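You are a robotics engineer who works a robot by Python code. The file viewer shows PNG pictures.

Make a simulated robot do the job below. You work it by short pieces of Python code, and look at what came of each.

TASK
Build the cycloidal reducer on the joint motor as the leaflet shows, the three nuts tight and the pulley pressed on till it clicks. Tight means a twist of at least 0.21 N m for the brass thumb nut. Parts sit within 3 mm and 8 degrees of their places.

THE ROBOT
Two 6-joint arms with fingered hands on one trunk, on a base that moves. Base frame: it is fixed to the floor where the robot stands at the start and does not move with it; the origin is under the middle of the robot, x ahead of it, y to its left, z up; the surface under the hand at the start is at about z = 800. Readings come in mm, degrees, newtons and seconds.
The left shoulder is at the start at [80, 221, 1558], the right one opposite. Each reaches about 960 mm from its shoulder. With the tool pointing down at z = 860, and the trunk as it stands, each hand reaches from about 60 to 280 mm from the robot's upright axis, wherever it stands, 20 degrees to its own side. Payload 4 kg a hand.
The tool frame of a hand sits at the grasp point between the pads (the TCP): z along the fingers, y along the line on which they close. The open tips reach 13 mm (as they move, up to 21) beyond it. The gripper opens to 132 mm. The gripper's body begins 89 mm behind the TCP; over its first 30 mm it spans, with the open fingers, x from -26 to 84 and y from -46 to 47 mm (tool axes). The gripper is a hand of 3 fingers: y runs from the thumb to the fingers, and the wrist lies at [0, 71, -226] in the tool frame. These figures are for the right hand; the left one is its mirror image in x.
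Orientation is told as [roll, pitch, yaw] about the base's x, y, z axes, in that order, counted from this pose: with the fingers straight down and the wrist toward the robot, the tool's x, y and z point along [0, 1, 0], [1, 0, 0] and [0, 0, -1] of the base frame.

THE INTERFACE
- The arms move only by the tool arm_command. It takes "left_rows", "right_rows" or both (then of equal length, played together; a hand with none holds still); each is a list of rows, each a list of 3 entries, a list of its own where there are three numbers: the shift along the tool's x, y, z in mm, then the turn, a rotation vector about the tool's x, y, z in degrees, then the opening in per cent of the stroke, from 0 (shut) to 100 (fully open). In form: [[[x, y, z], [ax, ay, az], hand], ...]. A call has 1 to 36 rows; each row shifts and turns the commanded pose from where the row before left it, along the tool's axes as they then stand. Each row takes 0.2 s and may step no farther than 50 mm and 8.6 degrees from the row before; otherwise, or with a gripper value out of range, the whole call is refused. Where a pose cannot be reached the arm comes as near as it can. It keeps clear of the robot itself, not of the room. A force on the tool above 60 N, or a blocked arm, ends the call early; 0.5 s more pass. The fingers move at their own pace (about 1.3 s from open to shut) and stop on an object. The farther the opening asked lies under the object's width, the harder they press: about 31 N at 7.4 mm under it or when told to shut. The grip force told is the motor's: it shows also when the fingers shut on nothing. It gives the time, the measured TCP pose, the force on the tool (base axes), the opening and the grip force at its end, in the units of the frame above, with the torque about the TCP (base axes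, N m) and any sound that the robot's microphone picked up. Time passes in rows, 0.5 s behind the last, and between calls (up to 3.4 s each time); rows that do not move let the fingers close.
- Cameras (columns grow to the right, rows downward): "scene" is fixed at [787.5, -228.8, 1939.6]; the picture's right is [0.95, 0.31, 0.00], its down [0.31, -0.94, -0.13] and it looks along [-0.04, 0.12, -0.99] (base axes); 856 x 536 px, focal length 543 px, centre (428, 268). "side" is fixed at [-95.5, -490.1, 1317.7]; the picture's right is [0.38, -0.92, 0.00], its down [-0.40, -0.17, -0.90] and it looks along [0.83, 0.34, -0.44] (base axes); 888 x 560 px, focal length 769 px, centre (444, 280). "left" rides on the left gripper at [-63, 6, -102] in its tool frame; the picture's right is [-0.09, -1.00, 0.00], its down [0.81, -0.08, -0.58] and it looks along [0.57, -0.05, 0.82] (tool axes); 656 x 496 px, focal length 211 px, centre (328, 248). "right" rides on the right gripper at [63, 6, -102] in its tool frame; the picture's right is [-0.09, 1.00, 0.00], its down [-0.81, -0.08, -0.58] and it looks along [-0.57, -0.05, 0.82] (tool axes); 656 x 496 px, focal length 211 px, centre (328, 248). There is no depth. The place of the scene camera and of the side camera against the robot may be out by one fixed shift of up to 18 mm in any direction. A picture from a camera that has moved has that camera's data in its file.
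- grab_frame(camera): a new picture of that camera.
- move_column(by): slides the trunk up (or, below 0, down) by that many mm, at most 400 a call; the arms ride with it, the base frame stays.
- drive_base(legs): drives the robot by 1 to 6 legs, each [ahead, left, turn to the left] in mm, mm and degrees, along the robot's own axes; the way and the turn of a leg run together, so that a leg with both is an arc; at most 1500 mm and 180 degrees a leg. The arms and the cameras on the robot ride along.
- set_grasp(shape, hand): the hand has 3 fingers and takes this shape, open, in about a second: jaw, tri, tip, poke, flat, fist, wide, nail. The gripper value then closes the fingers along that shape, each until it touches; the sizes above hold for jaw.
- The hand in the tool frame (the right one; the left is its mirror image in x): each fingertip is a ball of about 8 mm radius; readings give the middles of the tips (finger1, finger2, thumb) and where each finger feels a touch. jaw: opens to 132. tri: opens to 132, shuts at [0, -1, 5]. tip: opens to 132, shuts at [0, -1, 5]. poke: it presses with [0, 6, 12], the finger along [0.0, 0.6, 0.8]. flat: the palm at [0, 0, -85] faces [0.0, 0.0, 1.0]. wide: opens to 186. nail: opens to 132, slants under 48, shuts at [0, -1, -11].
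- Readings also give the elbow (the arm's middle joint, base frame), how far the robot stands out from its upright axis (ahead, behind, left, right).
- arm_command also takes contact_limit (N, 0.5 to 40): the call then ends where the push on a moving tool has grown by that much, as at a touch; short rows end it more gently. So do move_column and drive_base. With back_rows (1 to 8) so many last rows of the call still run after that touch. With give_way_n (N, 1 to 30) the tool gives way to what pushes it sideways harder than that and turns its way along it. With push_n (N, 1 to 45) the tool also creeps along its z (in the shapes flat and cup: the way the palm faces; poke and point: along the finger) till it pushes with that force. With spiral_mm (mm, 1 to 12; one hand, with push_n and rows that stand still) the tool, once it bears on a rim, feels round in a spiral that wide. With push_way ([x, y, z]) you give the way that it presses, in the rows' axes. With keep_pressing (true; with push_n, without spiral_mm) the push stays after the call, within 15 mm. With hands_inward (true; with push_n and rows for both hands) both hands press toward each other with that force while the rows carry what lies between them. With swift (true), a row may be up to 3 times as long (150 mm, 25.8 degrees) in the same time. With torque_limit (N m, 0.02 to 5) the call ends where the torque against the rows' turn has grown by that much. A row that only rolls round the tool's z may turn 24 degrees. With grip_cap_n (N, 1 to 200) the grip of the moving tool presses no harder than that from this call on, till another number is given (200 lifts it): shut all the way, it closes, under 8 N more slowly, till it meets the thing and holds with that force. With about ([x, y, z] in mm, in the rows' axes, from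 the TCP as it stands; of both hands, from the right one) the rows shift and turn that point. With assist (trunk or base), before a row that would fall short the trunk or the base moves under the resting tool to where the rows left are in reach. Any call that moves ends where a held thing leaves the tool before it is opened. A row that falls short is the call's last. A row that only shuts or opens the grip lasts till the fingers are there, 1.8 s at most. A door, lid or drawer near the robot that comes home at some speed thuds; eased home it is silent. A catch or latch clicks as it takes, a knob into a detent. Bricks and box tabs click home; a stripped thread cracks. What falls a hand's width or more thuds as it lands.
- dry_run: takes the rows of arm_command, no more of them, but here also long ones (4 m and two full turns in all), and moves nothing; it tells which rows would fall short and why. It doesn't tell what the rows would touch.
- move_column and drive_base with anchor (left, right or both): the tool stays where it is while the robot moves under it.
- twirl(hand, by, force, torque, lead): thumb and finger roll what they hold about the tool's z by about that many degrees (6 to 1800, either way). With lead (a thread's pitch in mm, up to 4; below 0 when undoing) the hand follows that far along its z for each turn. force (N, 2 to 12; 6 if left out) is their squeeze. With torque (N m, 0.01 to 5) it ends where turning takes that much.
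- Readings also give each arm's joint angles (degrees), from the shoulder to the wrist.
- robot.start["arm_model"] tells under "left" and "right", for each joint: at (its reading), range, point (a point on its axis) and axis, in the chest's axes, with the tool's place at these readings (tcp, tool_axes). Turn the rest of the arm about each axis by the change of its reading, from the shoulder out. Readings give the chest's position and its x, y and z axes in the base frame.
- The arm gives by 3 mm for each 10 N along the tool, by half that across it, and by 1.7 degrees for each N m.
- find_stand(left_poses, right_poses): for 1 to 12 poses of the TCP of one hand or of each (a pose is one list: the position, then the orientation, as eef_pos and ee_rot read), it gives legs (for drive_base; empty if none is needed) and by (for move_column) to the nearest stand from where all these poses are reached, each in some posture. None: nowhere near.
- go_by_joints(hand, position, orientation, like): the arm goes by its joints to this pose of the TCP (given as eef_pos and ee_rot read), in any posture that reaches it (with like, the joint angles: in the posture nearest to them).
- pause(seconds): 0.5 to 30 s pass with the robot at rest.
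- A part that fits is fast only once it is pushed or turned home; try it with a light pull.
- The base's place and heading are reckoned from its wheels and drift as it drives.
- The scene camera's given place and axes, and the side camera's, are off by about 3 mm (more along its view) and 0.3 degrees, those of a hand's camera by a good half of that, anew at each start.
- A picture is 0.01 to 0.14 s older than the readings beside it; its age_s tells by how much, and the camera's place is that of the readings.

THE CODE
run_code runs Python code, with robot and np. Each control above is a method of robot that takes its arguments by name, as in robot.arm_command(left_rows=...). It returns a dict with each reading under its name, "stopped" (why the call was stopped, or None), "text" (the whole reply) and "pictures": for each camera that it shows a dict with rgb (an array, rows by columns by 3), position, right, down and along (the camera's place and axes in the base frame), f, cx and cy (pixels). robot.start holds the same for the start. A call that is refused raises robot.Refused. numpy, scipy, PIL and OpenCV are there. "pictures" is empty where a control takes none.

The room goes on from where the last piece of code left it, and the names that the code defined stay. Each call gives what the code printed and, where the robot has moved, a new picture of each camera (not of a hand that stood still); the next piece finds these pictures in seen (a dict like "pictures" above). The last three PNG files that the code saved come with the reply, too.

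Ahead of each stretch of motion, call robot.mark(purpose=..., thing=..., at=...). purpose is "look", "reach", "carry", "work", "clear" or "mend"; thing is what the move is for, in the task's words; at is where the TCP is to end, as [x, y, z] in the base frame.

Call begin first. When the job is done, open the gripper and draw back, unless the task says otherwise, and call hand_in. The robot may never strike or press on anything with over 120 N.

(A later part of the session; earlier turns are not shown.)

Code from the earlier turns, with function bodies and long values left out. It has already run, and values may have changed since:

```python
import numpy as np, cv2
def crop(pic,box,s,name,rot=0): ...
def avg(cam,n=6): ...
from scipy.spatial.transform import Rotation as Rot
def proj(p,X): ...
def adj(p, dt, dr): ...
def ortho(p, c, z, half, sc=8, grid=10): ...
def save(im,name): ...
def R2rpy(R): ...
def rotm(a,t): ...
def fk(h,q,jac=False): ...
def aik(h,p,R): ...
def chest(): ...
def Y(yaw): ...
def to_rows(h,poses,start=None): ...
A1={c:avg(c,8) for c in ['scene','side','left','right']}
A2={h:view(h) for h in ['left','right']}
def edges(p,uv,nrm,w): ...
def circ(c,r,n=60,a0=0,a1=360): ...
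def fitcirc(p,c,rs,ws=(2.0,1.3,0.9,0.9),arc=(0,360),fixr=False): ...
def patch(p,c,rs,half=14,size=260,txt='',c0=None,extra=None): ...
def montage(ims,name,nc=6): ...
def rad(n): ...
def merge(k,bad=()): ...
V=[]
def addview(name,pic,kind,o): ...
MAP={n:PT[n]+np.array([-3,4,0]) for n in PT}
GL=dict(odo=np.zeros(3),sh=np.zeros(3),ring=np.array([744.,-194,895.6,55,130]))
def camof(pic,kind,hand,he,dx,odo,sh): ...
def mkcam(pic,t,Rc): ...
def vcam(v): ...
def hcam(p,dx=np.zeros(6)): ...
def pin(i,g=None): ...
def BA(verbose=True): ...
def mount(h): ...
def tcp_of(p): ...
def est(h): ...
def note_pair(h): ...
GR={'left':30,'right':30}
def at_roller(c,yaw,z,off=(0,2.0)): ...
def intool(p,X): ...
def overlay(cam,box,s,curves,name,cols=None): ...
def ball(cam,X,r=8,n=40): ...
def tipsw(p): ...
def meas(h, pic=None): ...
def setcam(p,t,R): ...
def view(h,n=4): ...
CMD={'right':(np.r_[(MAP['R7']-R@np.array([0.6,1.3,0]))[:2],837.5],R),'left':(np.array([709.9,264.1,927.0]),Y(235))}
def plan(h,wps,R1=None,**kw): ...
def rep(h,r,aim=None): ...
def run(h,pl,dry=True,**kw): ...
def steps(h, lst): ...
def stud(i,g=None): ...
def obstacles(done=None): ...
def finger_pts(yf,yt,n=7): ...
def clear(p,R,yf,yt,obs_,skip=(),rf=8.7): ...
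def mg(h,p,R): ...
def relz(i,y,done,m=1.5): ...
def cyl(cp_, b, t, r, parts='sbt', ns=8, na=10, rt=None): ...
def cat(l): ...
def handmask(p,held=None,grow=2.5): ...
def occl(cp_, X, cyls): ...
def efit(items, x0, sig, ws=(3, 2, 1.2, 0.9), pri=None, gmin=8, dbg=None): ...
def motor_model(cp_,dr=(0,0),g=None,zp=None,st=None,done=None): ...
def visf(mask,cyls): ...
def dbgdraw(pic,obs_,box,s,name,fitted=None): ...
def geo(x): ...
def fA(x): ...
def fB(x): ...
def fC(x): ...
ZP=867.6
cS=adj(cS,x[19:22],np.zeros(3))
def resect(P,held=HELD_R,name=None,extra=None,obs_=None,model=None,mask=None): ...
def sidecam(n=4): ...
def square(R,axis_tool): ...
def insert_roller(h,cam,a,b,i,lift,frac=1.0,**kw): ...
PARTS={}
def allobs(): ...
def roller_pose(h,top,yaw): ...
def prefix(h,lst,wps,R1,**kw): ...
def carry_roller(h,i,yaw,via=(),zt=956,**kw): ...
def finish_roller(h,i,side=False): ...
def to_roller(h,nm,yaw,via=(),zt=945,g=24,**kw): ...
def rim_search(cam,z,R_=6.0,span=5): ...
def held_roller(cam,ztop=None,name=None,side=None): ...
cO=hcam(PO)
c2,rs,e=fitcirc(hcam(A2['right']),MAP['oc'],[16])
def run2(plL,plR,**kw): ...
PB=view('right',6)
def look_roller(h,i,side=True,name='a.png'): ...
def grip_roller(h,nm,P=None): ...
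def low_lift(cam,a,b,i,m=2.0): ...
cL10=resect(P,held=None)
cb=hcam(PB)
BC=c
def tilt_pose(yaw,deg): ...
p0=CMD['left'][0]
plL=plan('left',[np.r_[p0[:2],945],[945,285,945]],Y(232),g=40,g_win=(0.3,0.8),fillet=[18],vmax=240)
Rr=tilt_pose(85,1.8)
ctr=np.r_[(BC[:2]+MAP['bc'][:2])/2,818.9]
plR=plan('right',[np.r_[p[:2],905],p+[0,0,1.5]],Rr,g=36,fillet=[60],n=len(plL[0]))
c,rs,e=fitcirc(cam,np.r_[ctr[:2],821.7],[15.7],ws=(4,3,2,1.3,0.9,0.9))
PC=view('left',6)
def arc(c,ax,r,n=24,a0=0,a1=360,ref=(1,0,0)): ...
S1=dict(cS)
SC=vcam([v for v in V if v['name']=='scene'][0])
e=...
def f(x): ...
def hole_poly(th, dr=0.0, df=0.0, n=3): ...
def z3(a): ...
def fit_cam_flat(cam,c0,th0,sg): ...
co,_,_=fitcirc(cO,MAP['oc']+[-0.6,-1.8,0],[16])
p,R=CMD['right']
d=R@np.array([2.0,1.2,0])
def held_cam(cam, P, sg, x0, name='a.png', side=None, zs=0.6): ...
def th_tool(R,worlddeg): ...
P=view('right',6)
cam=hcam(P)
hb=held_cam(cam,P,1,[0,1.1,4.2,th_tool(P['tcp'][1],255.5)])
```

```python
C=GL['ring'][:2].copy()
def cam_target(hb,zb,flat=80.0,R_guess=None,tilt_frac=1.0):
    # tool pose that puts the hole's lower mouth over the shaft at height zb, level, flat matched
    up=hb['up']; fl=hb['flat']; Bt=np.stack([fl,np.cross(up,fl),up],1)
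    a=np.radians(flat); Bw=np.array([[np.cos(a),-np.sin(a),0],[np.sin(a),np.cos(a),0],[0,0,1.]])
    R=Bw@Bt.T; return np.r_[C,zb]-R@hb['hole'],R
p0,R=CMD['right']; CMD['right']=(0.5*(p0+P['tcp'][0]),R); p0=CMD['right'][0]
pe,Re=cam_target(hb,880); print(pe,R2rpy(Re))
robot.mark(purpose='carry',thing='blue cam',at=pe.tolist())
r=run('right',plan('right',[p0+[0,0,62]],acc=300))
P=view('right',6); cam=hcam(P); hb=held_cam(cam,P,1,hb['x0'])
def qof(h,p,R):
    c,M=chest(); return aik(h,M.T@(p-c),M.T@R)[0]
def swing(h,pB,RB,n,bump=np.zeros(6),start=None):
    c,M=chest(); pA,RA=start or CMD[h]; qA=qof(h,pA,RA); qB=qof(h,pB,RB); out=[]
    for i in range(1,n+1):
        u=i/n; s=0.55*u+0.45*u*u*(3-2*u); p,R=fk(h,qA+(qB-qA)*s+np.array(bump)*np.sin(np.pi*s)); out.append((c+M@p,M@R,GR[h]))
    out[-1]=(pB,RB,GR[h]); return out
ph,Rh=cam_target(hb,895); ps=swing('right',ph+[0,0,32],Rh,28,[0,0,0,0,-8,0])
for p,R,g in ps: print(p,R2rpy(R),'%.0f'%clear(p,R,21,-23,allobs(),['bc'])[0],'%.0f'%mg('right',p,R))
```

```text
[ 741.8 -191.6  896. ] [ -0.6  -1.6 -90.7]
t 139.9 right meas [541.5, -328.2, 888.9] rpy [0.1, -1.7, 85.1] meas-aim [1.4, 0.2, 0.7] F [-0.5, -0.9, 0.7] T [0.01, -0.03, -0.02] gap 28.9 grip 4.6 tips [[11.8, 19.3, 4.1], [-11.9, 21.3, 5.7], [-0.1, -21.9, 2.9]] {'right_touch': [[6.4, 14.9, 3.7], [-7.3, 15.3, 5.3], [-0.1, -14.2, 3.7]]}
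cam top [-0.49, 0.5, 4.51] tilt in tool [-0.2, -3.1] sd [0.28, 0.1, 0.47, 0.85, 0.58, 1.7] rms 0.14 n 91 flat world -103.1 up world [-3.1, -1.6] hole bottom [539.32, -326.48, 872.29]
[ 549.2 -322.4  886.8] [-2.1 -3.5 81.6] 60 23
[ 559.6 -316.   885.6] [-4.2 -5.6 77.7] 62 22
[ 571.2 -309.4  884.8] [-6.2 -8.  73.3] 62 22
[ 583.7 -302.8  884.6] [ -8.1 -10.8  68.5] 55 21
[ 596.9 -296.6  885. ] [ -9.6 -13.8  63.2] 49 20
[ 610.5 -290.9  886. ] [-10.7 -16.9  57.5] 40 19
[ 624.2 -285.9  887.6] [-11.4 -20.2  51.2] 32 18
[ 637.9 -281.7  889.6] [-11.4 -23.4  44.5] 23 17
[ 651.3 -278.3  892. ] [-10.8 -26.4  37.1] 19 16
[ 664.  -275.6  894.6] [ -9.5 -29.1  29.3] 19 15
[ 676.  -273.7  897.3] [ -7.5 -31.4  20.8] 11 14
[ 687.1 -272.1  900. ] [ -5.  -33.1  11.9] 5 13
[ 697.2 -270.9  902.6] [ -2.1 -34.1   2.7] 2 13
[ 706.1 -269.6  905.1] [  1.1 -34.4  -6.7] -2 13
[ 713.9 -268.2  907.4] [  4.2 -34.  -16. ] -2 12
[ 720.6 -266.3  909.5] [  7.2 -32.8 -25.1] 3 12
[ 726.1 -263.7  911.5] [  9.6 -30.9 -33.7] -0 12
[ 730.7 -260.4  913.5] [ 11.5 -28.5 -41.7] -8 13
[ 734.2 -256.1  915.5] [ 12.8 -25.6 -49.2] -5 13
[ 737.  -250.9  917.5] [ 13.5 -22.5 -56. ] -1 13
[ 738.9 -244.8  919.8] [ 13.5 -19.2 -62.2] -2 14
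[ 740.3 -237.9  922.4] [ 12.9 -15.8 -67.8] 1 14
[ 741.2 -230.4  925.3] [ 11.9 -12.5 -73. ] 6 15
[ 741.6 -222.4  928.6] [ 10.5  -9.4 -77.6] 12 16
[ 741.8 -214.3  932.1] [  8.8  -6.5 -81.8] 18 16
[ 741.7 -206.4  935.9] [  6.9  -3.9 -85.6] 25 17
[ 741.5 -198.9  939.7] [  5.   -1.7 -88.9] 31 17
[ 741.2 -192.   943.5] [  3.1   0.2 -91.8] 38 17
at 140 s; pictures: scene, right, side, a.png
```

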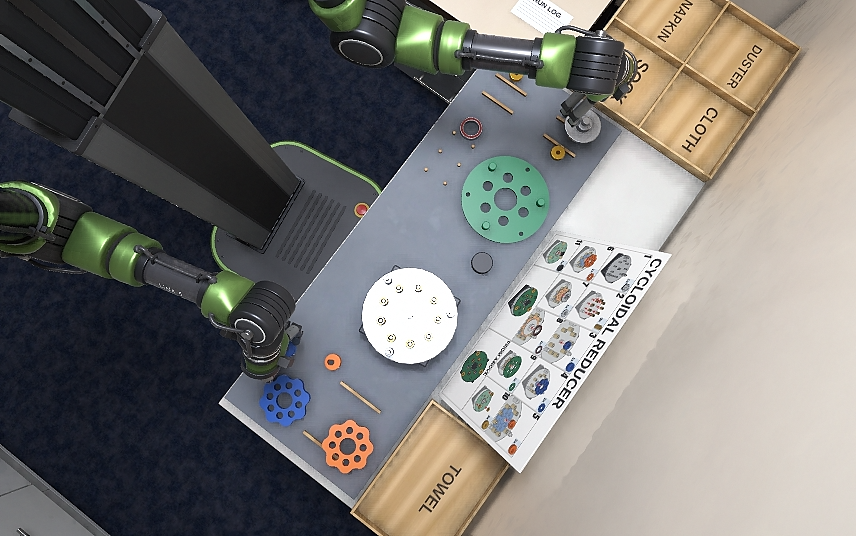

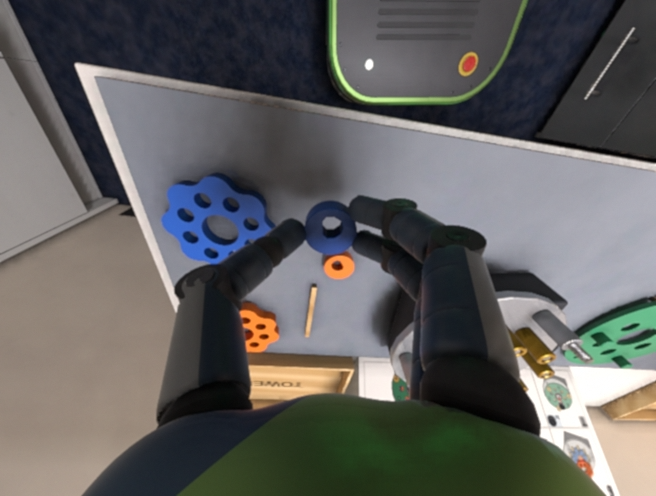

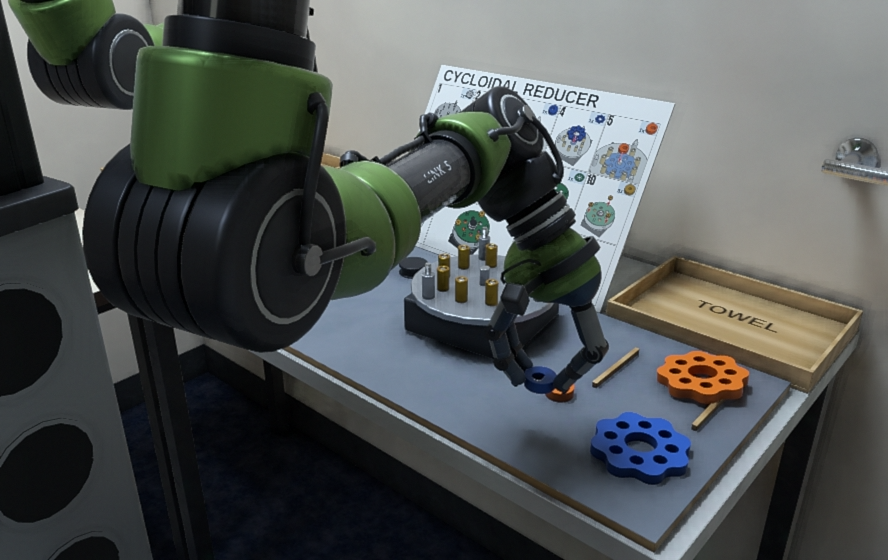

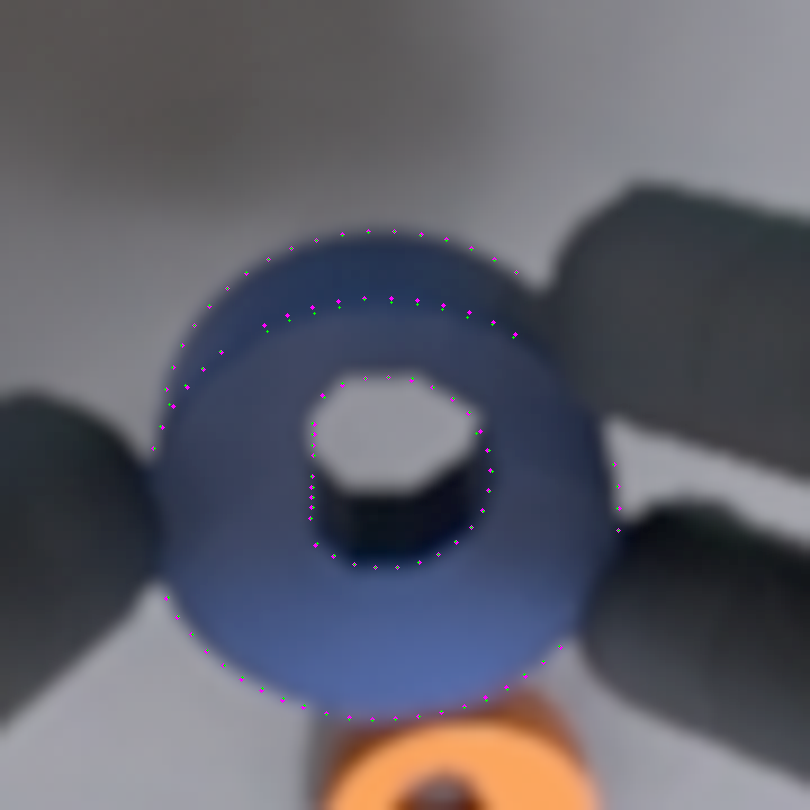

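```python
hb['up']=hb['up']*0.5+0.5*np.array([0,0.028,-1]); hb['up']/=np.linalg.norm(hb['up']); hb['flat']=hb['flat']-hb['up']*(hb['up']@hb['flat']); hb['flat']/=np.linalg.norm(hb['flat'])
ph,Rh=cam_target(hb,895); ps=swing('right',ph+[0,0,26],Rh,29,[0,0,0,0,-6,0]); n=len(ps)
ps=[(p+[0,0,42*np.sin(np.pi*((i+1)/n)**1.25)],R,g) for i,(p,R,g) in enumerate(ps)]
ps+=[(ph+[0,0,z],Rh,0) for z in (19,12,6,2,0)]
print([round(clear(p,R,21,-23,allobs(),['bc','shaft'])[0]) for p,R,g in ps]); print([round(mg('right',p,R)) for p,R,g in ps]); print([round(p[2]) for p,R,g in ps])
rows=to_rows('right',ps,CMD['right']); print(max(np.linalg.norm(x[1]) for x in rows))
assert min(clear(p,R,21,-23,allobs(),['bc','shaft'])[0] for p,R,g in ps[:29])>15
r=run('right',(ps,CMD['right']))
P=view('right',6); HELD_C=[((0,0.5,10),19)]; cam=resect(P,held=HELD_C,name='b.png'); hb=held_cam(cam,P,1,hb['x0'])
```

```text
[62, 65, 68, 64, 58, 51, 46, 43, 38, 31, 25, 23, 24, 25, 19, 16, 15, 17, 21, 26, 29, 26, 24, 24, 26, 29, 31, 32, 33, 27, 21, 16, 12, 11]
[23, 22, 21, 20, 18, 17, 16, 14, 13, 12, 11, 9, 9, 8, 7, 7, 7, 7, 8, 8, 9, 10, 11, 12, 13, 14, 15, 16, 17, 18, 19, 20, 20, 21]
[889, 890, 892, 895, 899, 903, 908, 913, 918, 924, 929, 934, 939, 943, 946, 948, 950, 951, 951, 951, 950, 949, 948, 947, 945, 943, 942, 940, 938, 931, 924, 918, 914, 912]
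7.8840323582751655
t 147.1 right meas [742.2, -191.1, 911.9] rpy [1.6, -0.7, -91.6] meas-aim [0.5, 0.6, 0.3] F [-0.5, -0.1, 0.5] T [0.01, 0.01, -0.03] gap 26.6 grip 5.8 tips [[11.9, 20.3, 4.7], [-11.9, 21.3, 5.7], [0.2, -20.4, 3.3]] {'right_touch': [[7.2, 14.9, 4.8], [-7.7, 15.9, 5.0], [-0.1, -13.9, 4.2]]}
resect [0.19, -0.35, 0.62, -0.05, 0.1, -0.07, -0.21, -0.19] sd [0.17, 0.19, 0.13] rms 0.17 n 257 tcp [742.22, -191.45, 912.61] rpy [1.53, -0.75, -91.64] tcp-cmd [0.54, 0.26, 1.01]
cam top [-0.74, 0.68, 5.02] tilt in tool [1.2, 0.1] sd [0.29, 0.11, 0.48, 0.93, 0.64, 1.86] rms 0.13 n 88 flat world 82.1 up world [-1.7, -0.4] hole bottom [745.39, -192.56, 895.68]
at 147 s; pictures: scene, right, side, b.png, a.png
```

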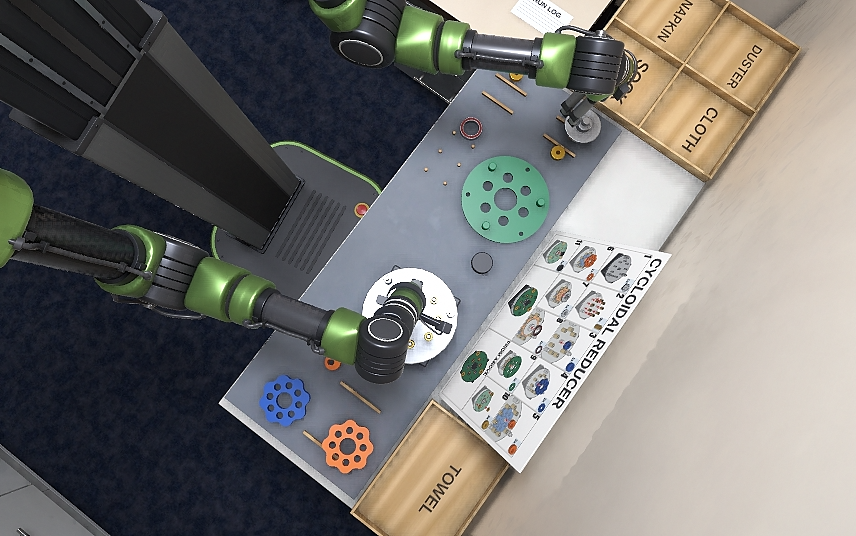

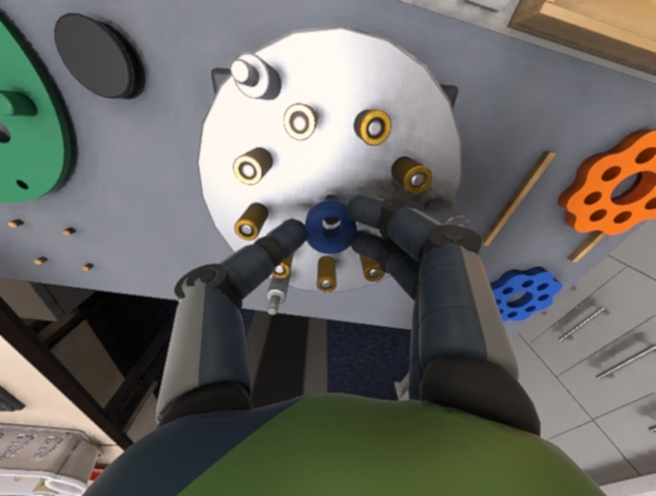

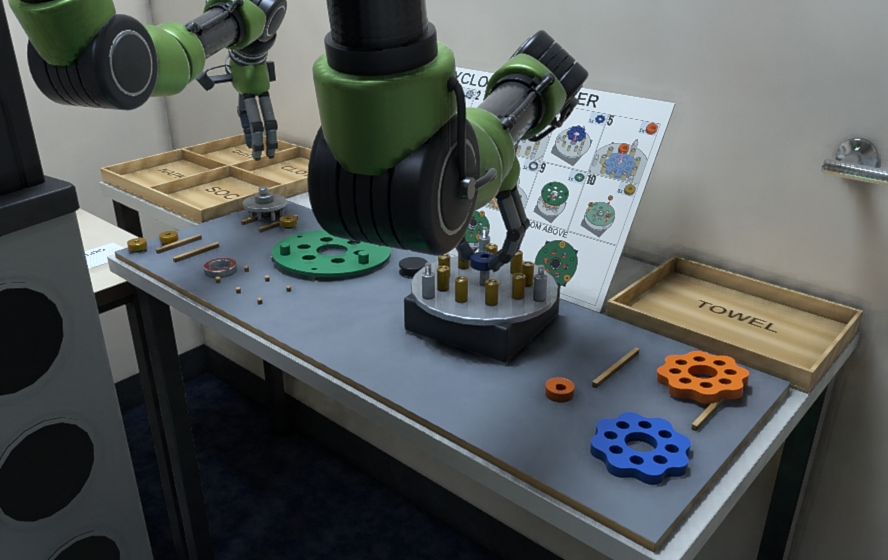

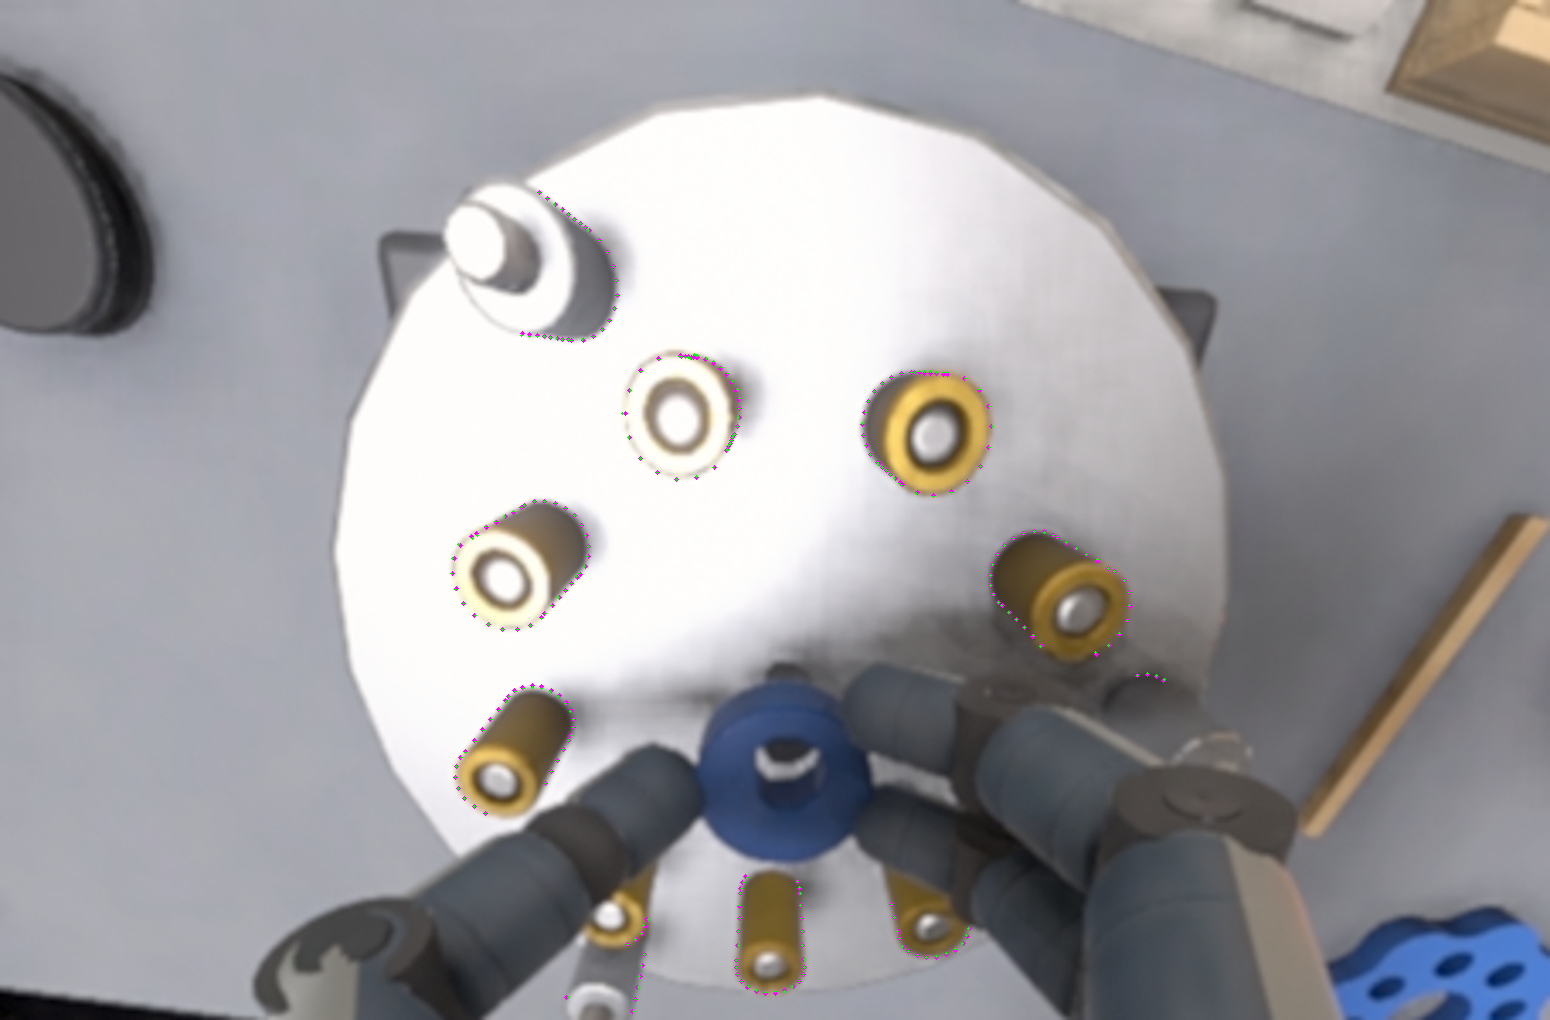

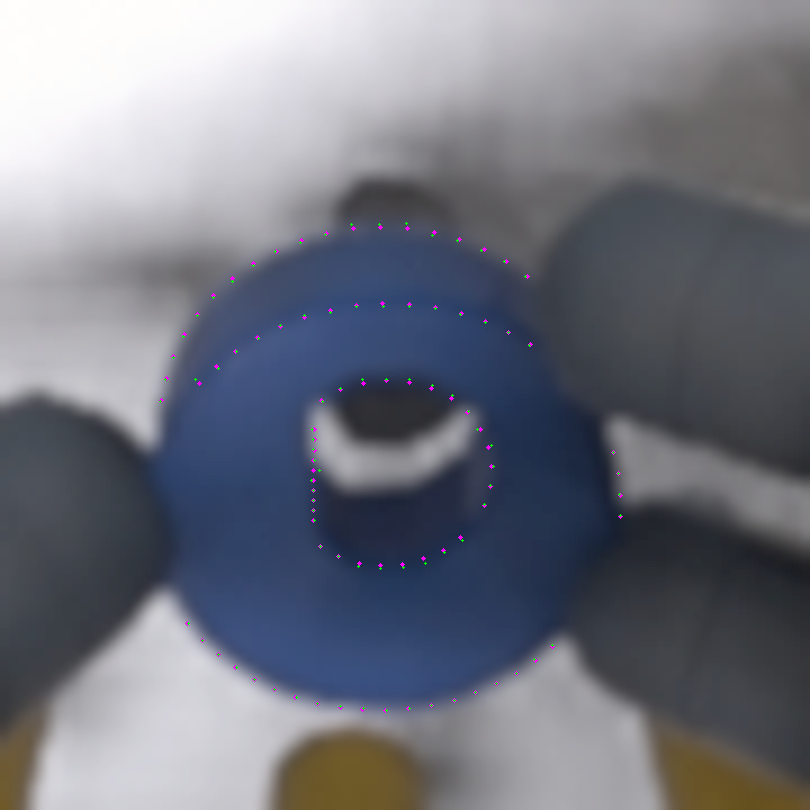

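```python
hb=held_cam(cam,P,1,hb['x0'],side=sidecam(),zs=1.5)
def sh_poly(z):
    X,T=hole_poly(80,-0.4,-0.4); return np.r_[C,z]+z3(X),z3(T)
S=sidecam(); t,R=cam['tcp']
ims=[overlay(cam,(300,185,365,250),12,[sh_poly(889.6)[0],sh_poly(ZP)[0]],None),overlay(S,(455,235,515,295),13,[sh_poly(889.6)[0],sh_poly(ZP)[0]],None)]
save(np.hstack(ims),'b.png')
for zb in (886,884,882,880,878,876):
    p,R=cam_target(hb,zb); print(zb,clear(p,R,27,-27,obstacles(),['shaft']))
```

```text
cam top [-1.22, 0.65, 5.85] tilt in tool [1.1, -0.0] sd [0.09, 0.1, 0.12, 0.76, 0.52, 1.77] rms 0.14 n 133 flat world 82.6 up world [-1.5, -0.3] hole bottom [744.91, -192.53, 894.83]
886 (np.float64(1.7743598687191025), 'q6')
884 (np.float64(0.012795143173663703), 'q6')
882 (np.float64(-1.6209192860663109), 'q6')
880 (np.float64(-3.318745133738833), 'q6')
878 (np.float64(-5.170016756554306), 'q6')
876 (np.float64(-6.709105863599153), 'q6')
at 147 s; pictures: a.png, b.png
```

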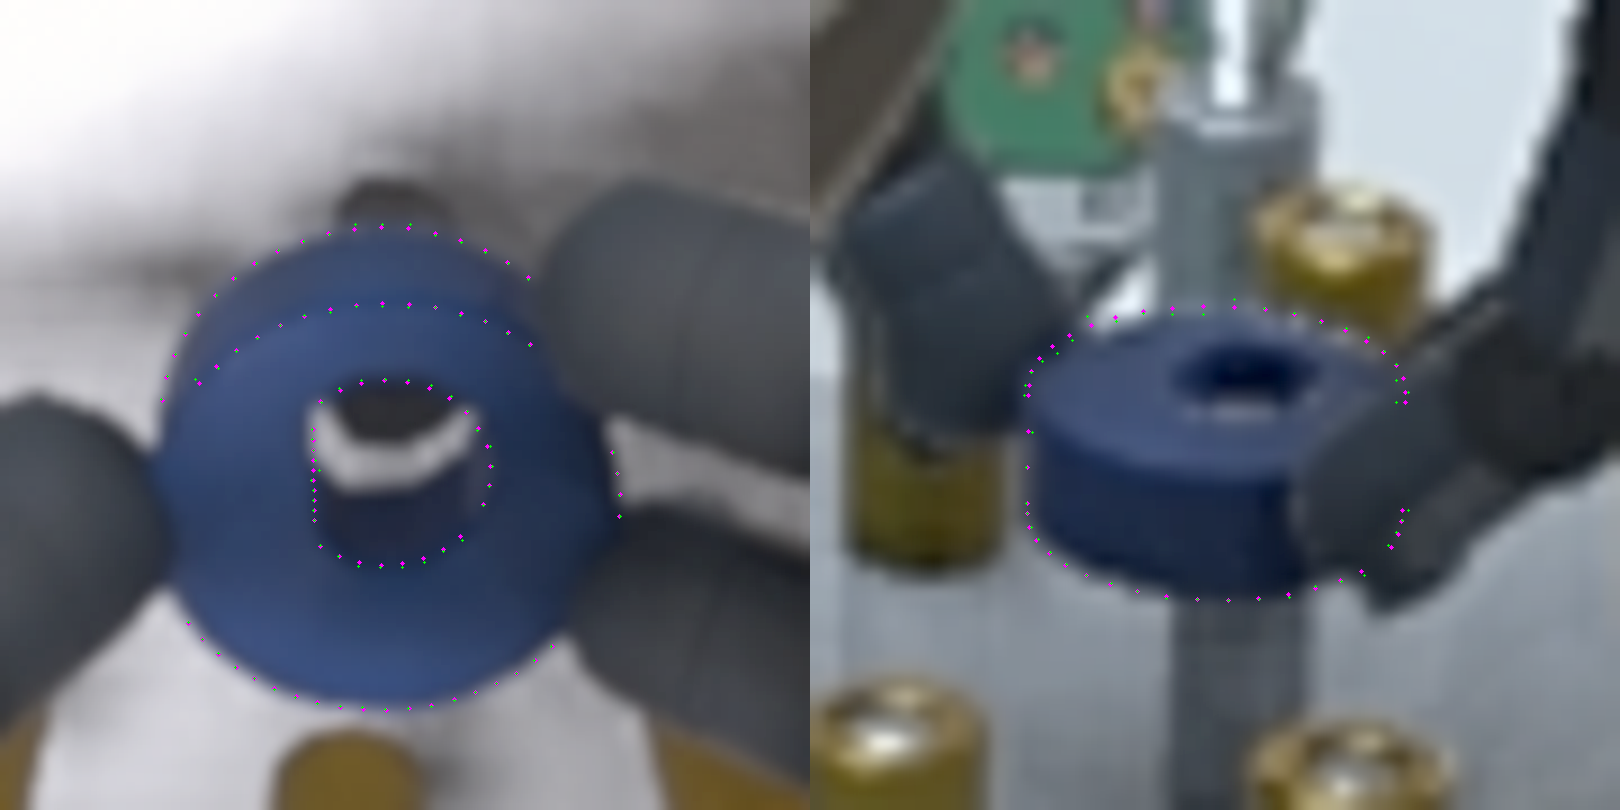

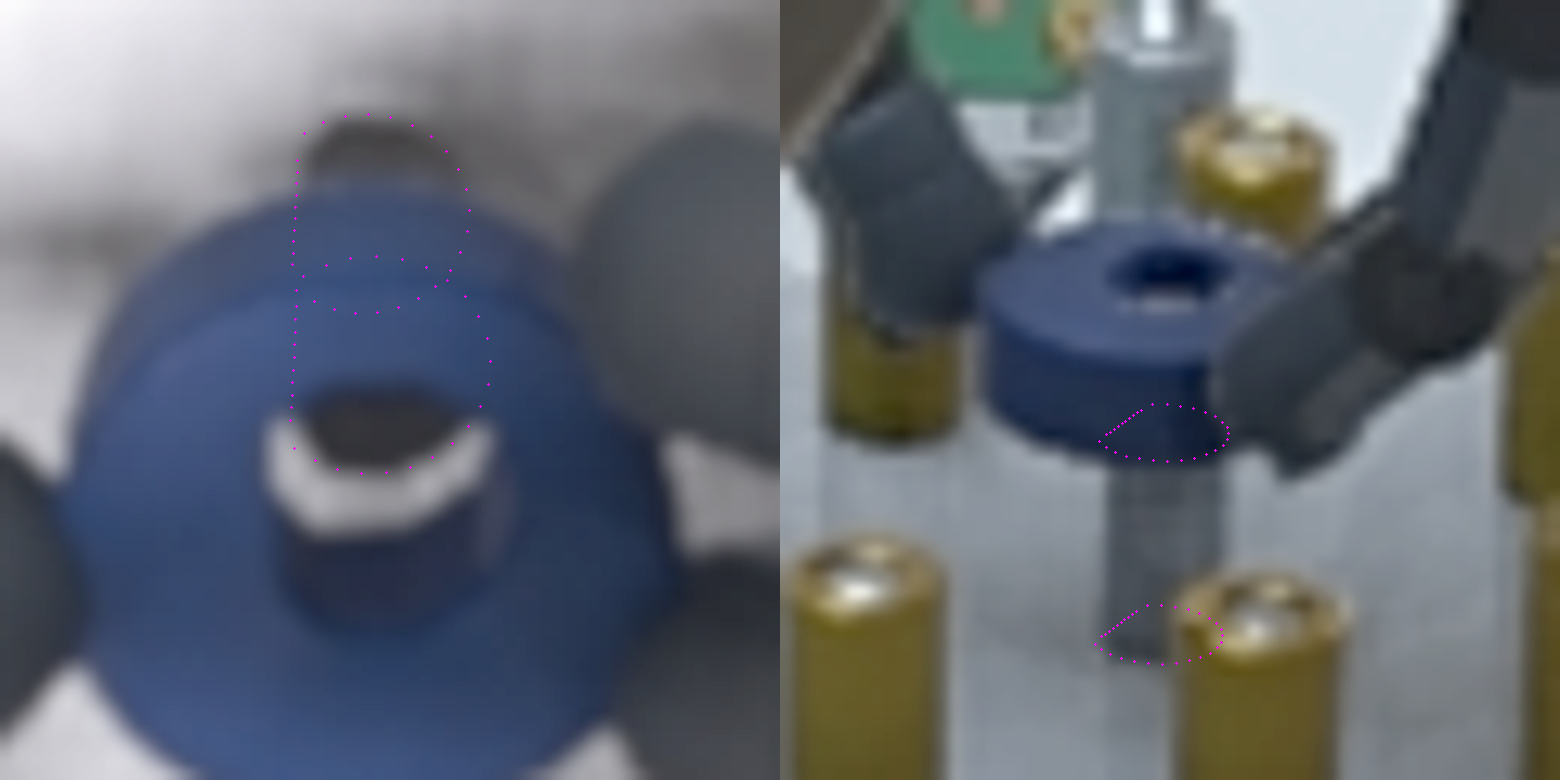

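```python
def lower_cam(h,cam,hb,dyaw,zs,tf=0.6,**kw):
    t,R=cam['tcp']; CMD[h]=(t,R); Rs=square(R,-hb['up']); R1=R@Rot.from_rotvec(Rot.from_matrix(R.T@Rs).as_rotvec()*tf).as_matrix(); R1=rotm(np.array([0,0,1.]),np.radians(dyaw))@R1
    lst=[(np.r_[C,z]-R1@hb['hole'],R1,0) for z in zs]
    return run(h,steps(h,lst),**kw)
r=lower_cam('right',cam,hb,-1.0,[893.5,892.2,891,889,886.5,884],contact_limit=2.5)
P=view('right',6); cam=resect(P,held=HELD_C); hb=held_cam(cam,P,1,hb['x0'],side=sidecam(),zs=1.5)
```

```text
t 148.9 right meas [740.6, -191.7, 900.4] rpy [0.7, -1.0, -92.5] meas-aim [-1.4, 0.1, -1.4] F [-1.2, -0.9, 0.7] T [-0.02, -0.03, -0.01] gap 26.6 grip 4.9 tips [[11.9, 20.3, 4.7], [-11.9, 21.3, 5.7], [0.2, -20.4, 3.3]] {'right_touch': [[7.2, 15.4, 4.6], [-7.9, 16.1, 5.4], [0.4, -13.8, 4.1]]}
resect [1.2, -0.43, 0.41, -0.05, 0.05, -0.15, -0.18, -0.2] sd [0.14, 0.17, 0.12] rms 0.17 n 267 tcp [741.73, -192.08, 900.87] rpy [0.64, -1.05, -92.62] tcp-cmd [-0.28, -0.23, -0.95]
cam top [-1.08, 0.66, 5.86] tilt in tool [1.1, -0.2] sd [0.1, 0.1, 0.13, 0.8, 0.53, 2.18] rms 0.13 n 135 flat world 80.4 up world [-0.5, 0.0] hole bottom [744.2, -193.38, 883.04]
at 149 s; pictures: scene, right, side, a.png
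```

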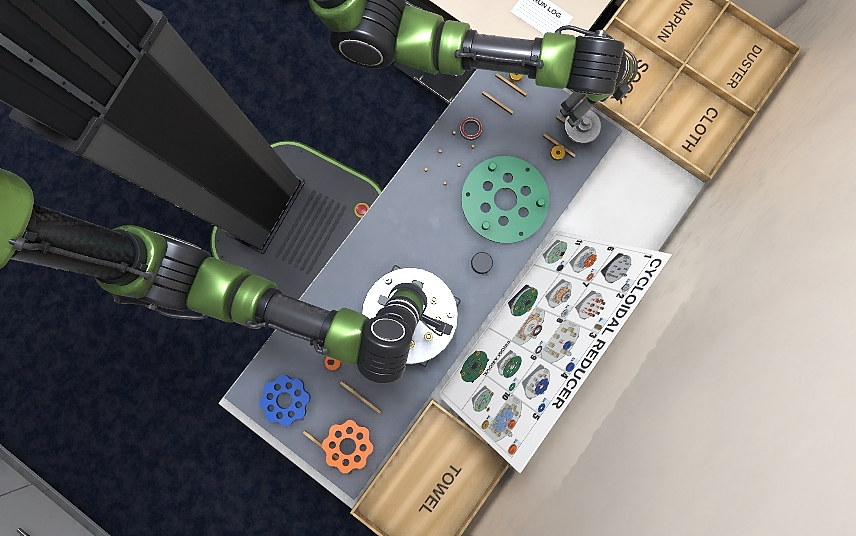

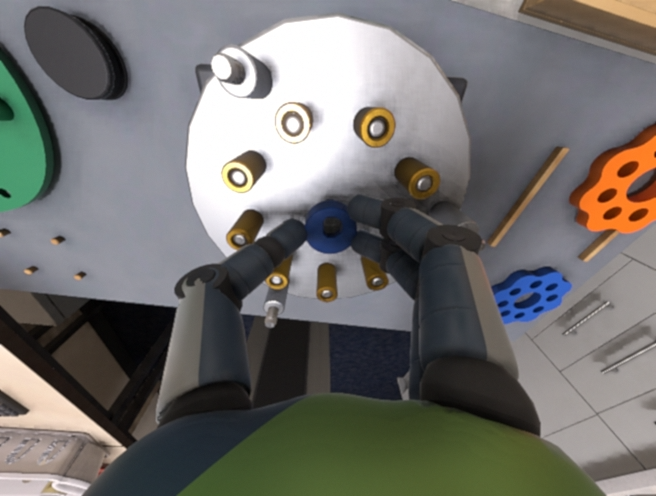

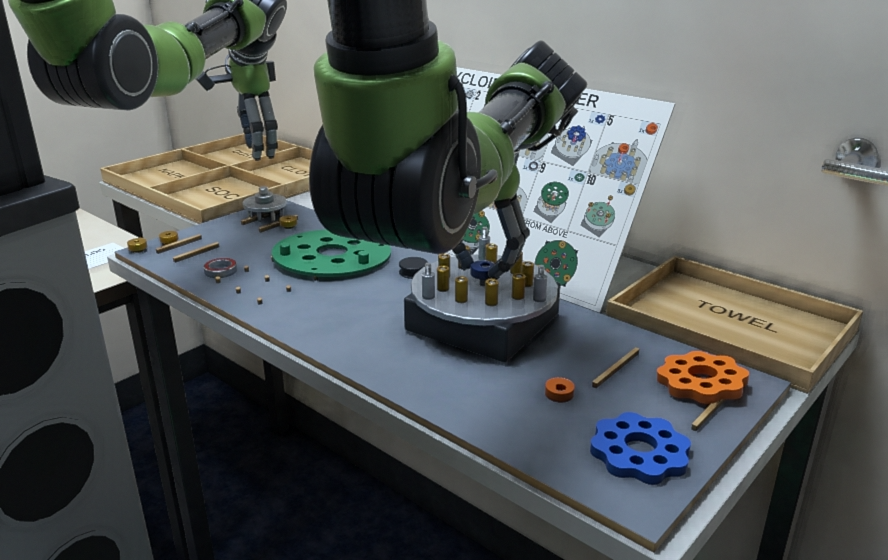

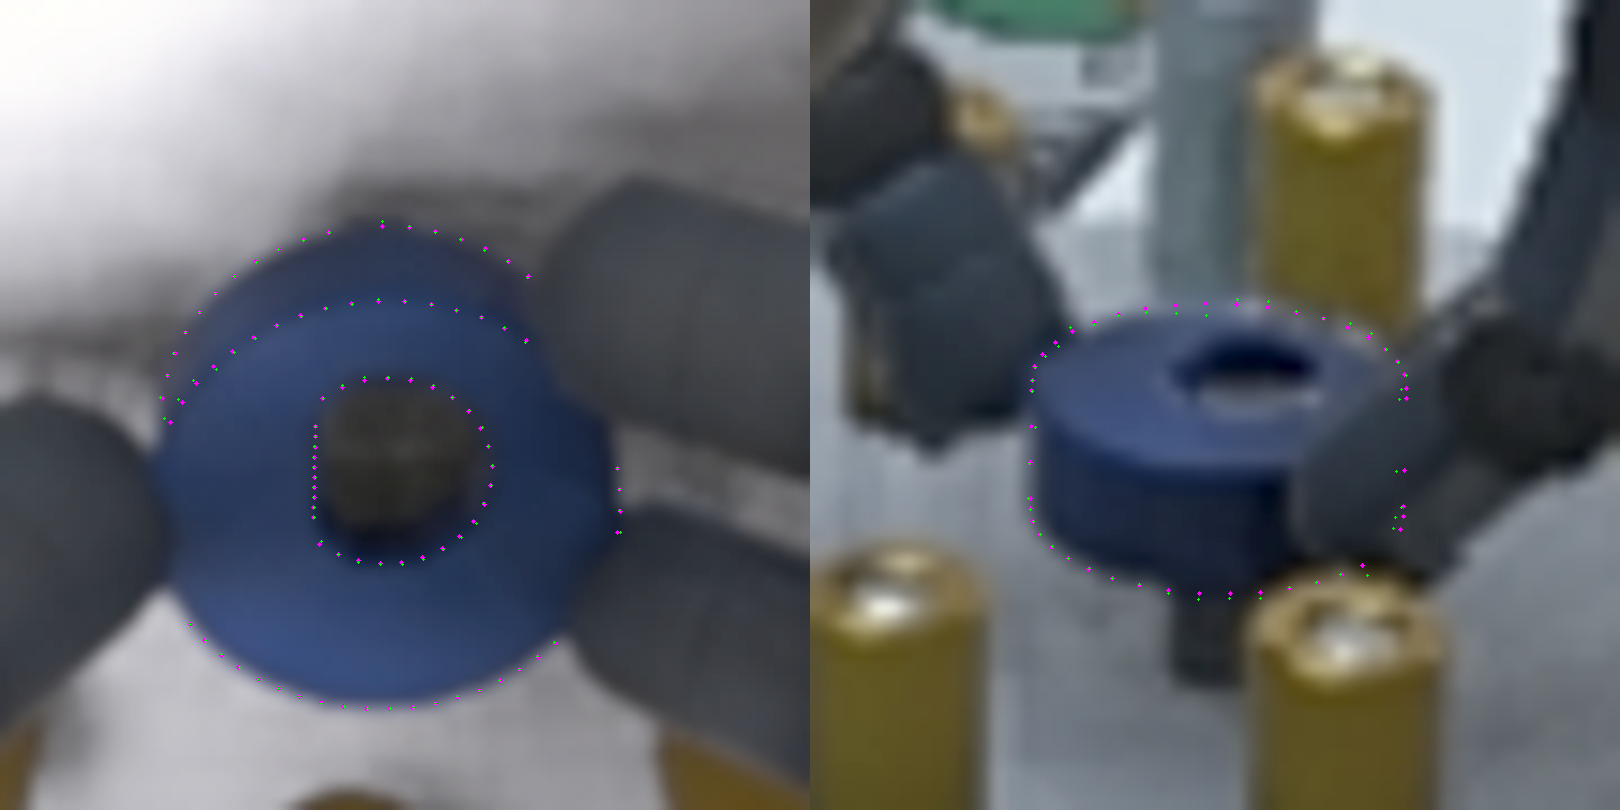

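```python
CMD['right']=cam['tcp']
robot.mark(purpose='clear',thing='blue cam',at=(CMD['right'][0]+[0,0,30]).tolist())
r=run('right',steps('right',[(None,None,28),(None,None,28)])); PARTS.pop('bc')
P=view('right',6); cam=resect(P,held=None)
EB=C+3.5*np.array([np.cos(np.radians(170)),np.sin(np.radians(170))]); EO=2*C-EB
overlay(cam,(280,160,390,260),8,[circ(np.r_[EB,ZP+12],15.75,40),circ(np.r_[EB,ZP],15.75,40),sh_poly(889.6)[0]],'b.png')
DP=dict(e=3.5,rr=8.3,rh=6.6,rc=16.2,Rh=30.0)
def disc2d(kind,dp=None,npf=144):
    # outline in the disc's axes, a small hole on +x
    dp=dp or DP; t=np.linspace(0,2*np.pi,npf,endpoint=False); e=dp['e']
    Pp=np.stack([55*np.cos(t)-e*np.cos(9*t),55*np.sin(t)-e*np.sin(9*t)],-1); T=np.stack([-55*np.sin(t)+9*e*np.sin(9*t),55*np.cos(t)-9*e*np.cos(9*t)],-1); T/=np.linalg.norm(T,axis=1)[:,None]
    N=np.stack([T[:,1],-T[:,0]],-1); X=Pp-dp['rr']*N
    if kind=='od':
        a=np.radians(22.5); M=np.array([[np.cos(a),-np.sin(a)],[np.sin(a),np.cos(a)]]); X,T,N=X@M.T,T@M.T,N@M.T
    l=[(z3(X),z3(T)),arc(np.zeros(3),(0,0,1),dp['rc'],32)]+[arc(dp['Rh']*np.array([np.cos(k*np.pi/4),np.sin(k*np.pi/4),0]),(0,0,1),dp['rh'],14) for k in range(8)]
    return cat(l)+(z3(N),)
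def discpose(c,th,tx=0,ty=0): return np.array(c,float),Rot.from_rotvec(np.radians([tx,ty,0])).as_matrix()@rotm(np.array([0,0,1.]),np.radians(th))
def maskvis(m): return lambda c,X,uv: m[uv[:,1].astype(int),uv[:,0].astype(int)]==0
def fit_disc(views,kind,c0,th0,free_shape=False,tilt=(0,0),sig=None,ws=(3,2,1.3,0.9),name=None):
    nv=len(views)
    def mkf(k):
        def f(x):
            dp=dict(DP)
            if free_shape:
                for j,kk in enumerate(['e','rr','rh','rc','Rh']): dp[kk]=DP[kk]+x[6+j]
            X,T,N=disc2d(kind,dp); c,Q=discpose(np.array(c0)+x[:3],th0+x[3],tilt[0]+x[4],tilt[1]+x[5]); cam=views[k][0]
            cam=adj(cam,x[11+3*k:14+3*k],np.zeros(3)); return cam,c+X@Q.T,T@Q.T
        return f
    items=[(v[0],mkf(k),None if v[1] is None else maskvis(v[1])) for k,v in enumerate(views)]
    sg=list(sig or [3,3,0.3,4,0.2,0.2])+[0.5]*5+sum([[v[2]]*3 for v in views],[])
    dbg=[]; x,sx,e,n=efit(items,np.zeros(11+3*nv),sg,ws=ws,dbg=dbg,gmin=5)
    print(kind,'centre',np.round(np.array(c0)+x[:3],2).tolist(),'th %.2f'%(th0+x[3]),'tilt',np.round(np.array(tilt)+x[4:6],2).tolist(),'sd',np.round(sx[:6],2).tolist(),'shape',np.round(x[6:11],2).tolist(),'cams',np.round(x[11:],1).tolist(),'rms %.2f n %d'%(e,n))
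    if name:
        ims=[]
        for k,v in enumerate(views):
            cm,X,T=items[k][1](x); uv=proj(cm,X); u,w=((uv.min(0)+uv.max(0))/2).astype(int); hs=int((uv.max(0)-uv.min(0)).max()/2+6)
            ims.append(cv2.resize(dbgdraw(v[0],dbg[k],(u-hs,w-hs,u+hs,w+hs),400/hs,None,(cm,X,T)),(800,800)))
        montage(ims,name,2)
    return np.array(c0)+x[:3],th0+x[3],np.array(tilt)+x[4:6],x
res_=fit_disc([(cb,handmask(PB),0.5),(S1,None,1.0),(SC,None,1.0)],'bd',MAP['bd']+[-0.5,-1.5,0],-1.5,True,name='a.png')
```

```text
t 150.1 right meas [741.0, -191.8, 899.9] rpy [0.7, -1.0, -92.5] meas-aim [-0.7, 0.3, -1.0] F [0.0, 0.0, -0.6] T [0.01, 0.0, 0.0] gap 36.6 grip 0.0 tips [[12.4, 26.7, 4.9], [-12.4, 25.9, 5.0], [-0.5, -27.1, 3.9]] {'left_mean force': [-0.17, -0.04, -0.16], 'right_mean force': [-0.05, -0.08, -0.01]}
resect [0.88, -0.4, 0.29, -0.04, 0.05, -0.13, -0.2, -0.2] sd [0.14, 0.17, 0.12] rms 0.17 n 272 tcp [741.82, -192.15, 900.25] rpy [0.64, -1.04, -92.61] tcp-cmd [0.09, -0.07, -0.61]
bd centre [558.6, -430.3, 821.49] th 2.19 tilt [-0.04, -0.05] sd [0.44, 0.41, 0.27, 0.07, 0.09, 0.09] shape [-0.15, 0.2, 0.03, -0.21, -0.03] cams [-0.1, 0.2, 0.6, 0.3, -0.5, -0.3, 0.1, -0.6, -0.1] rms 0.10 n 839
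at 150 s; pictures: scene, right, side, b.png, a.png
```

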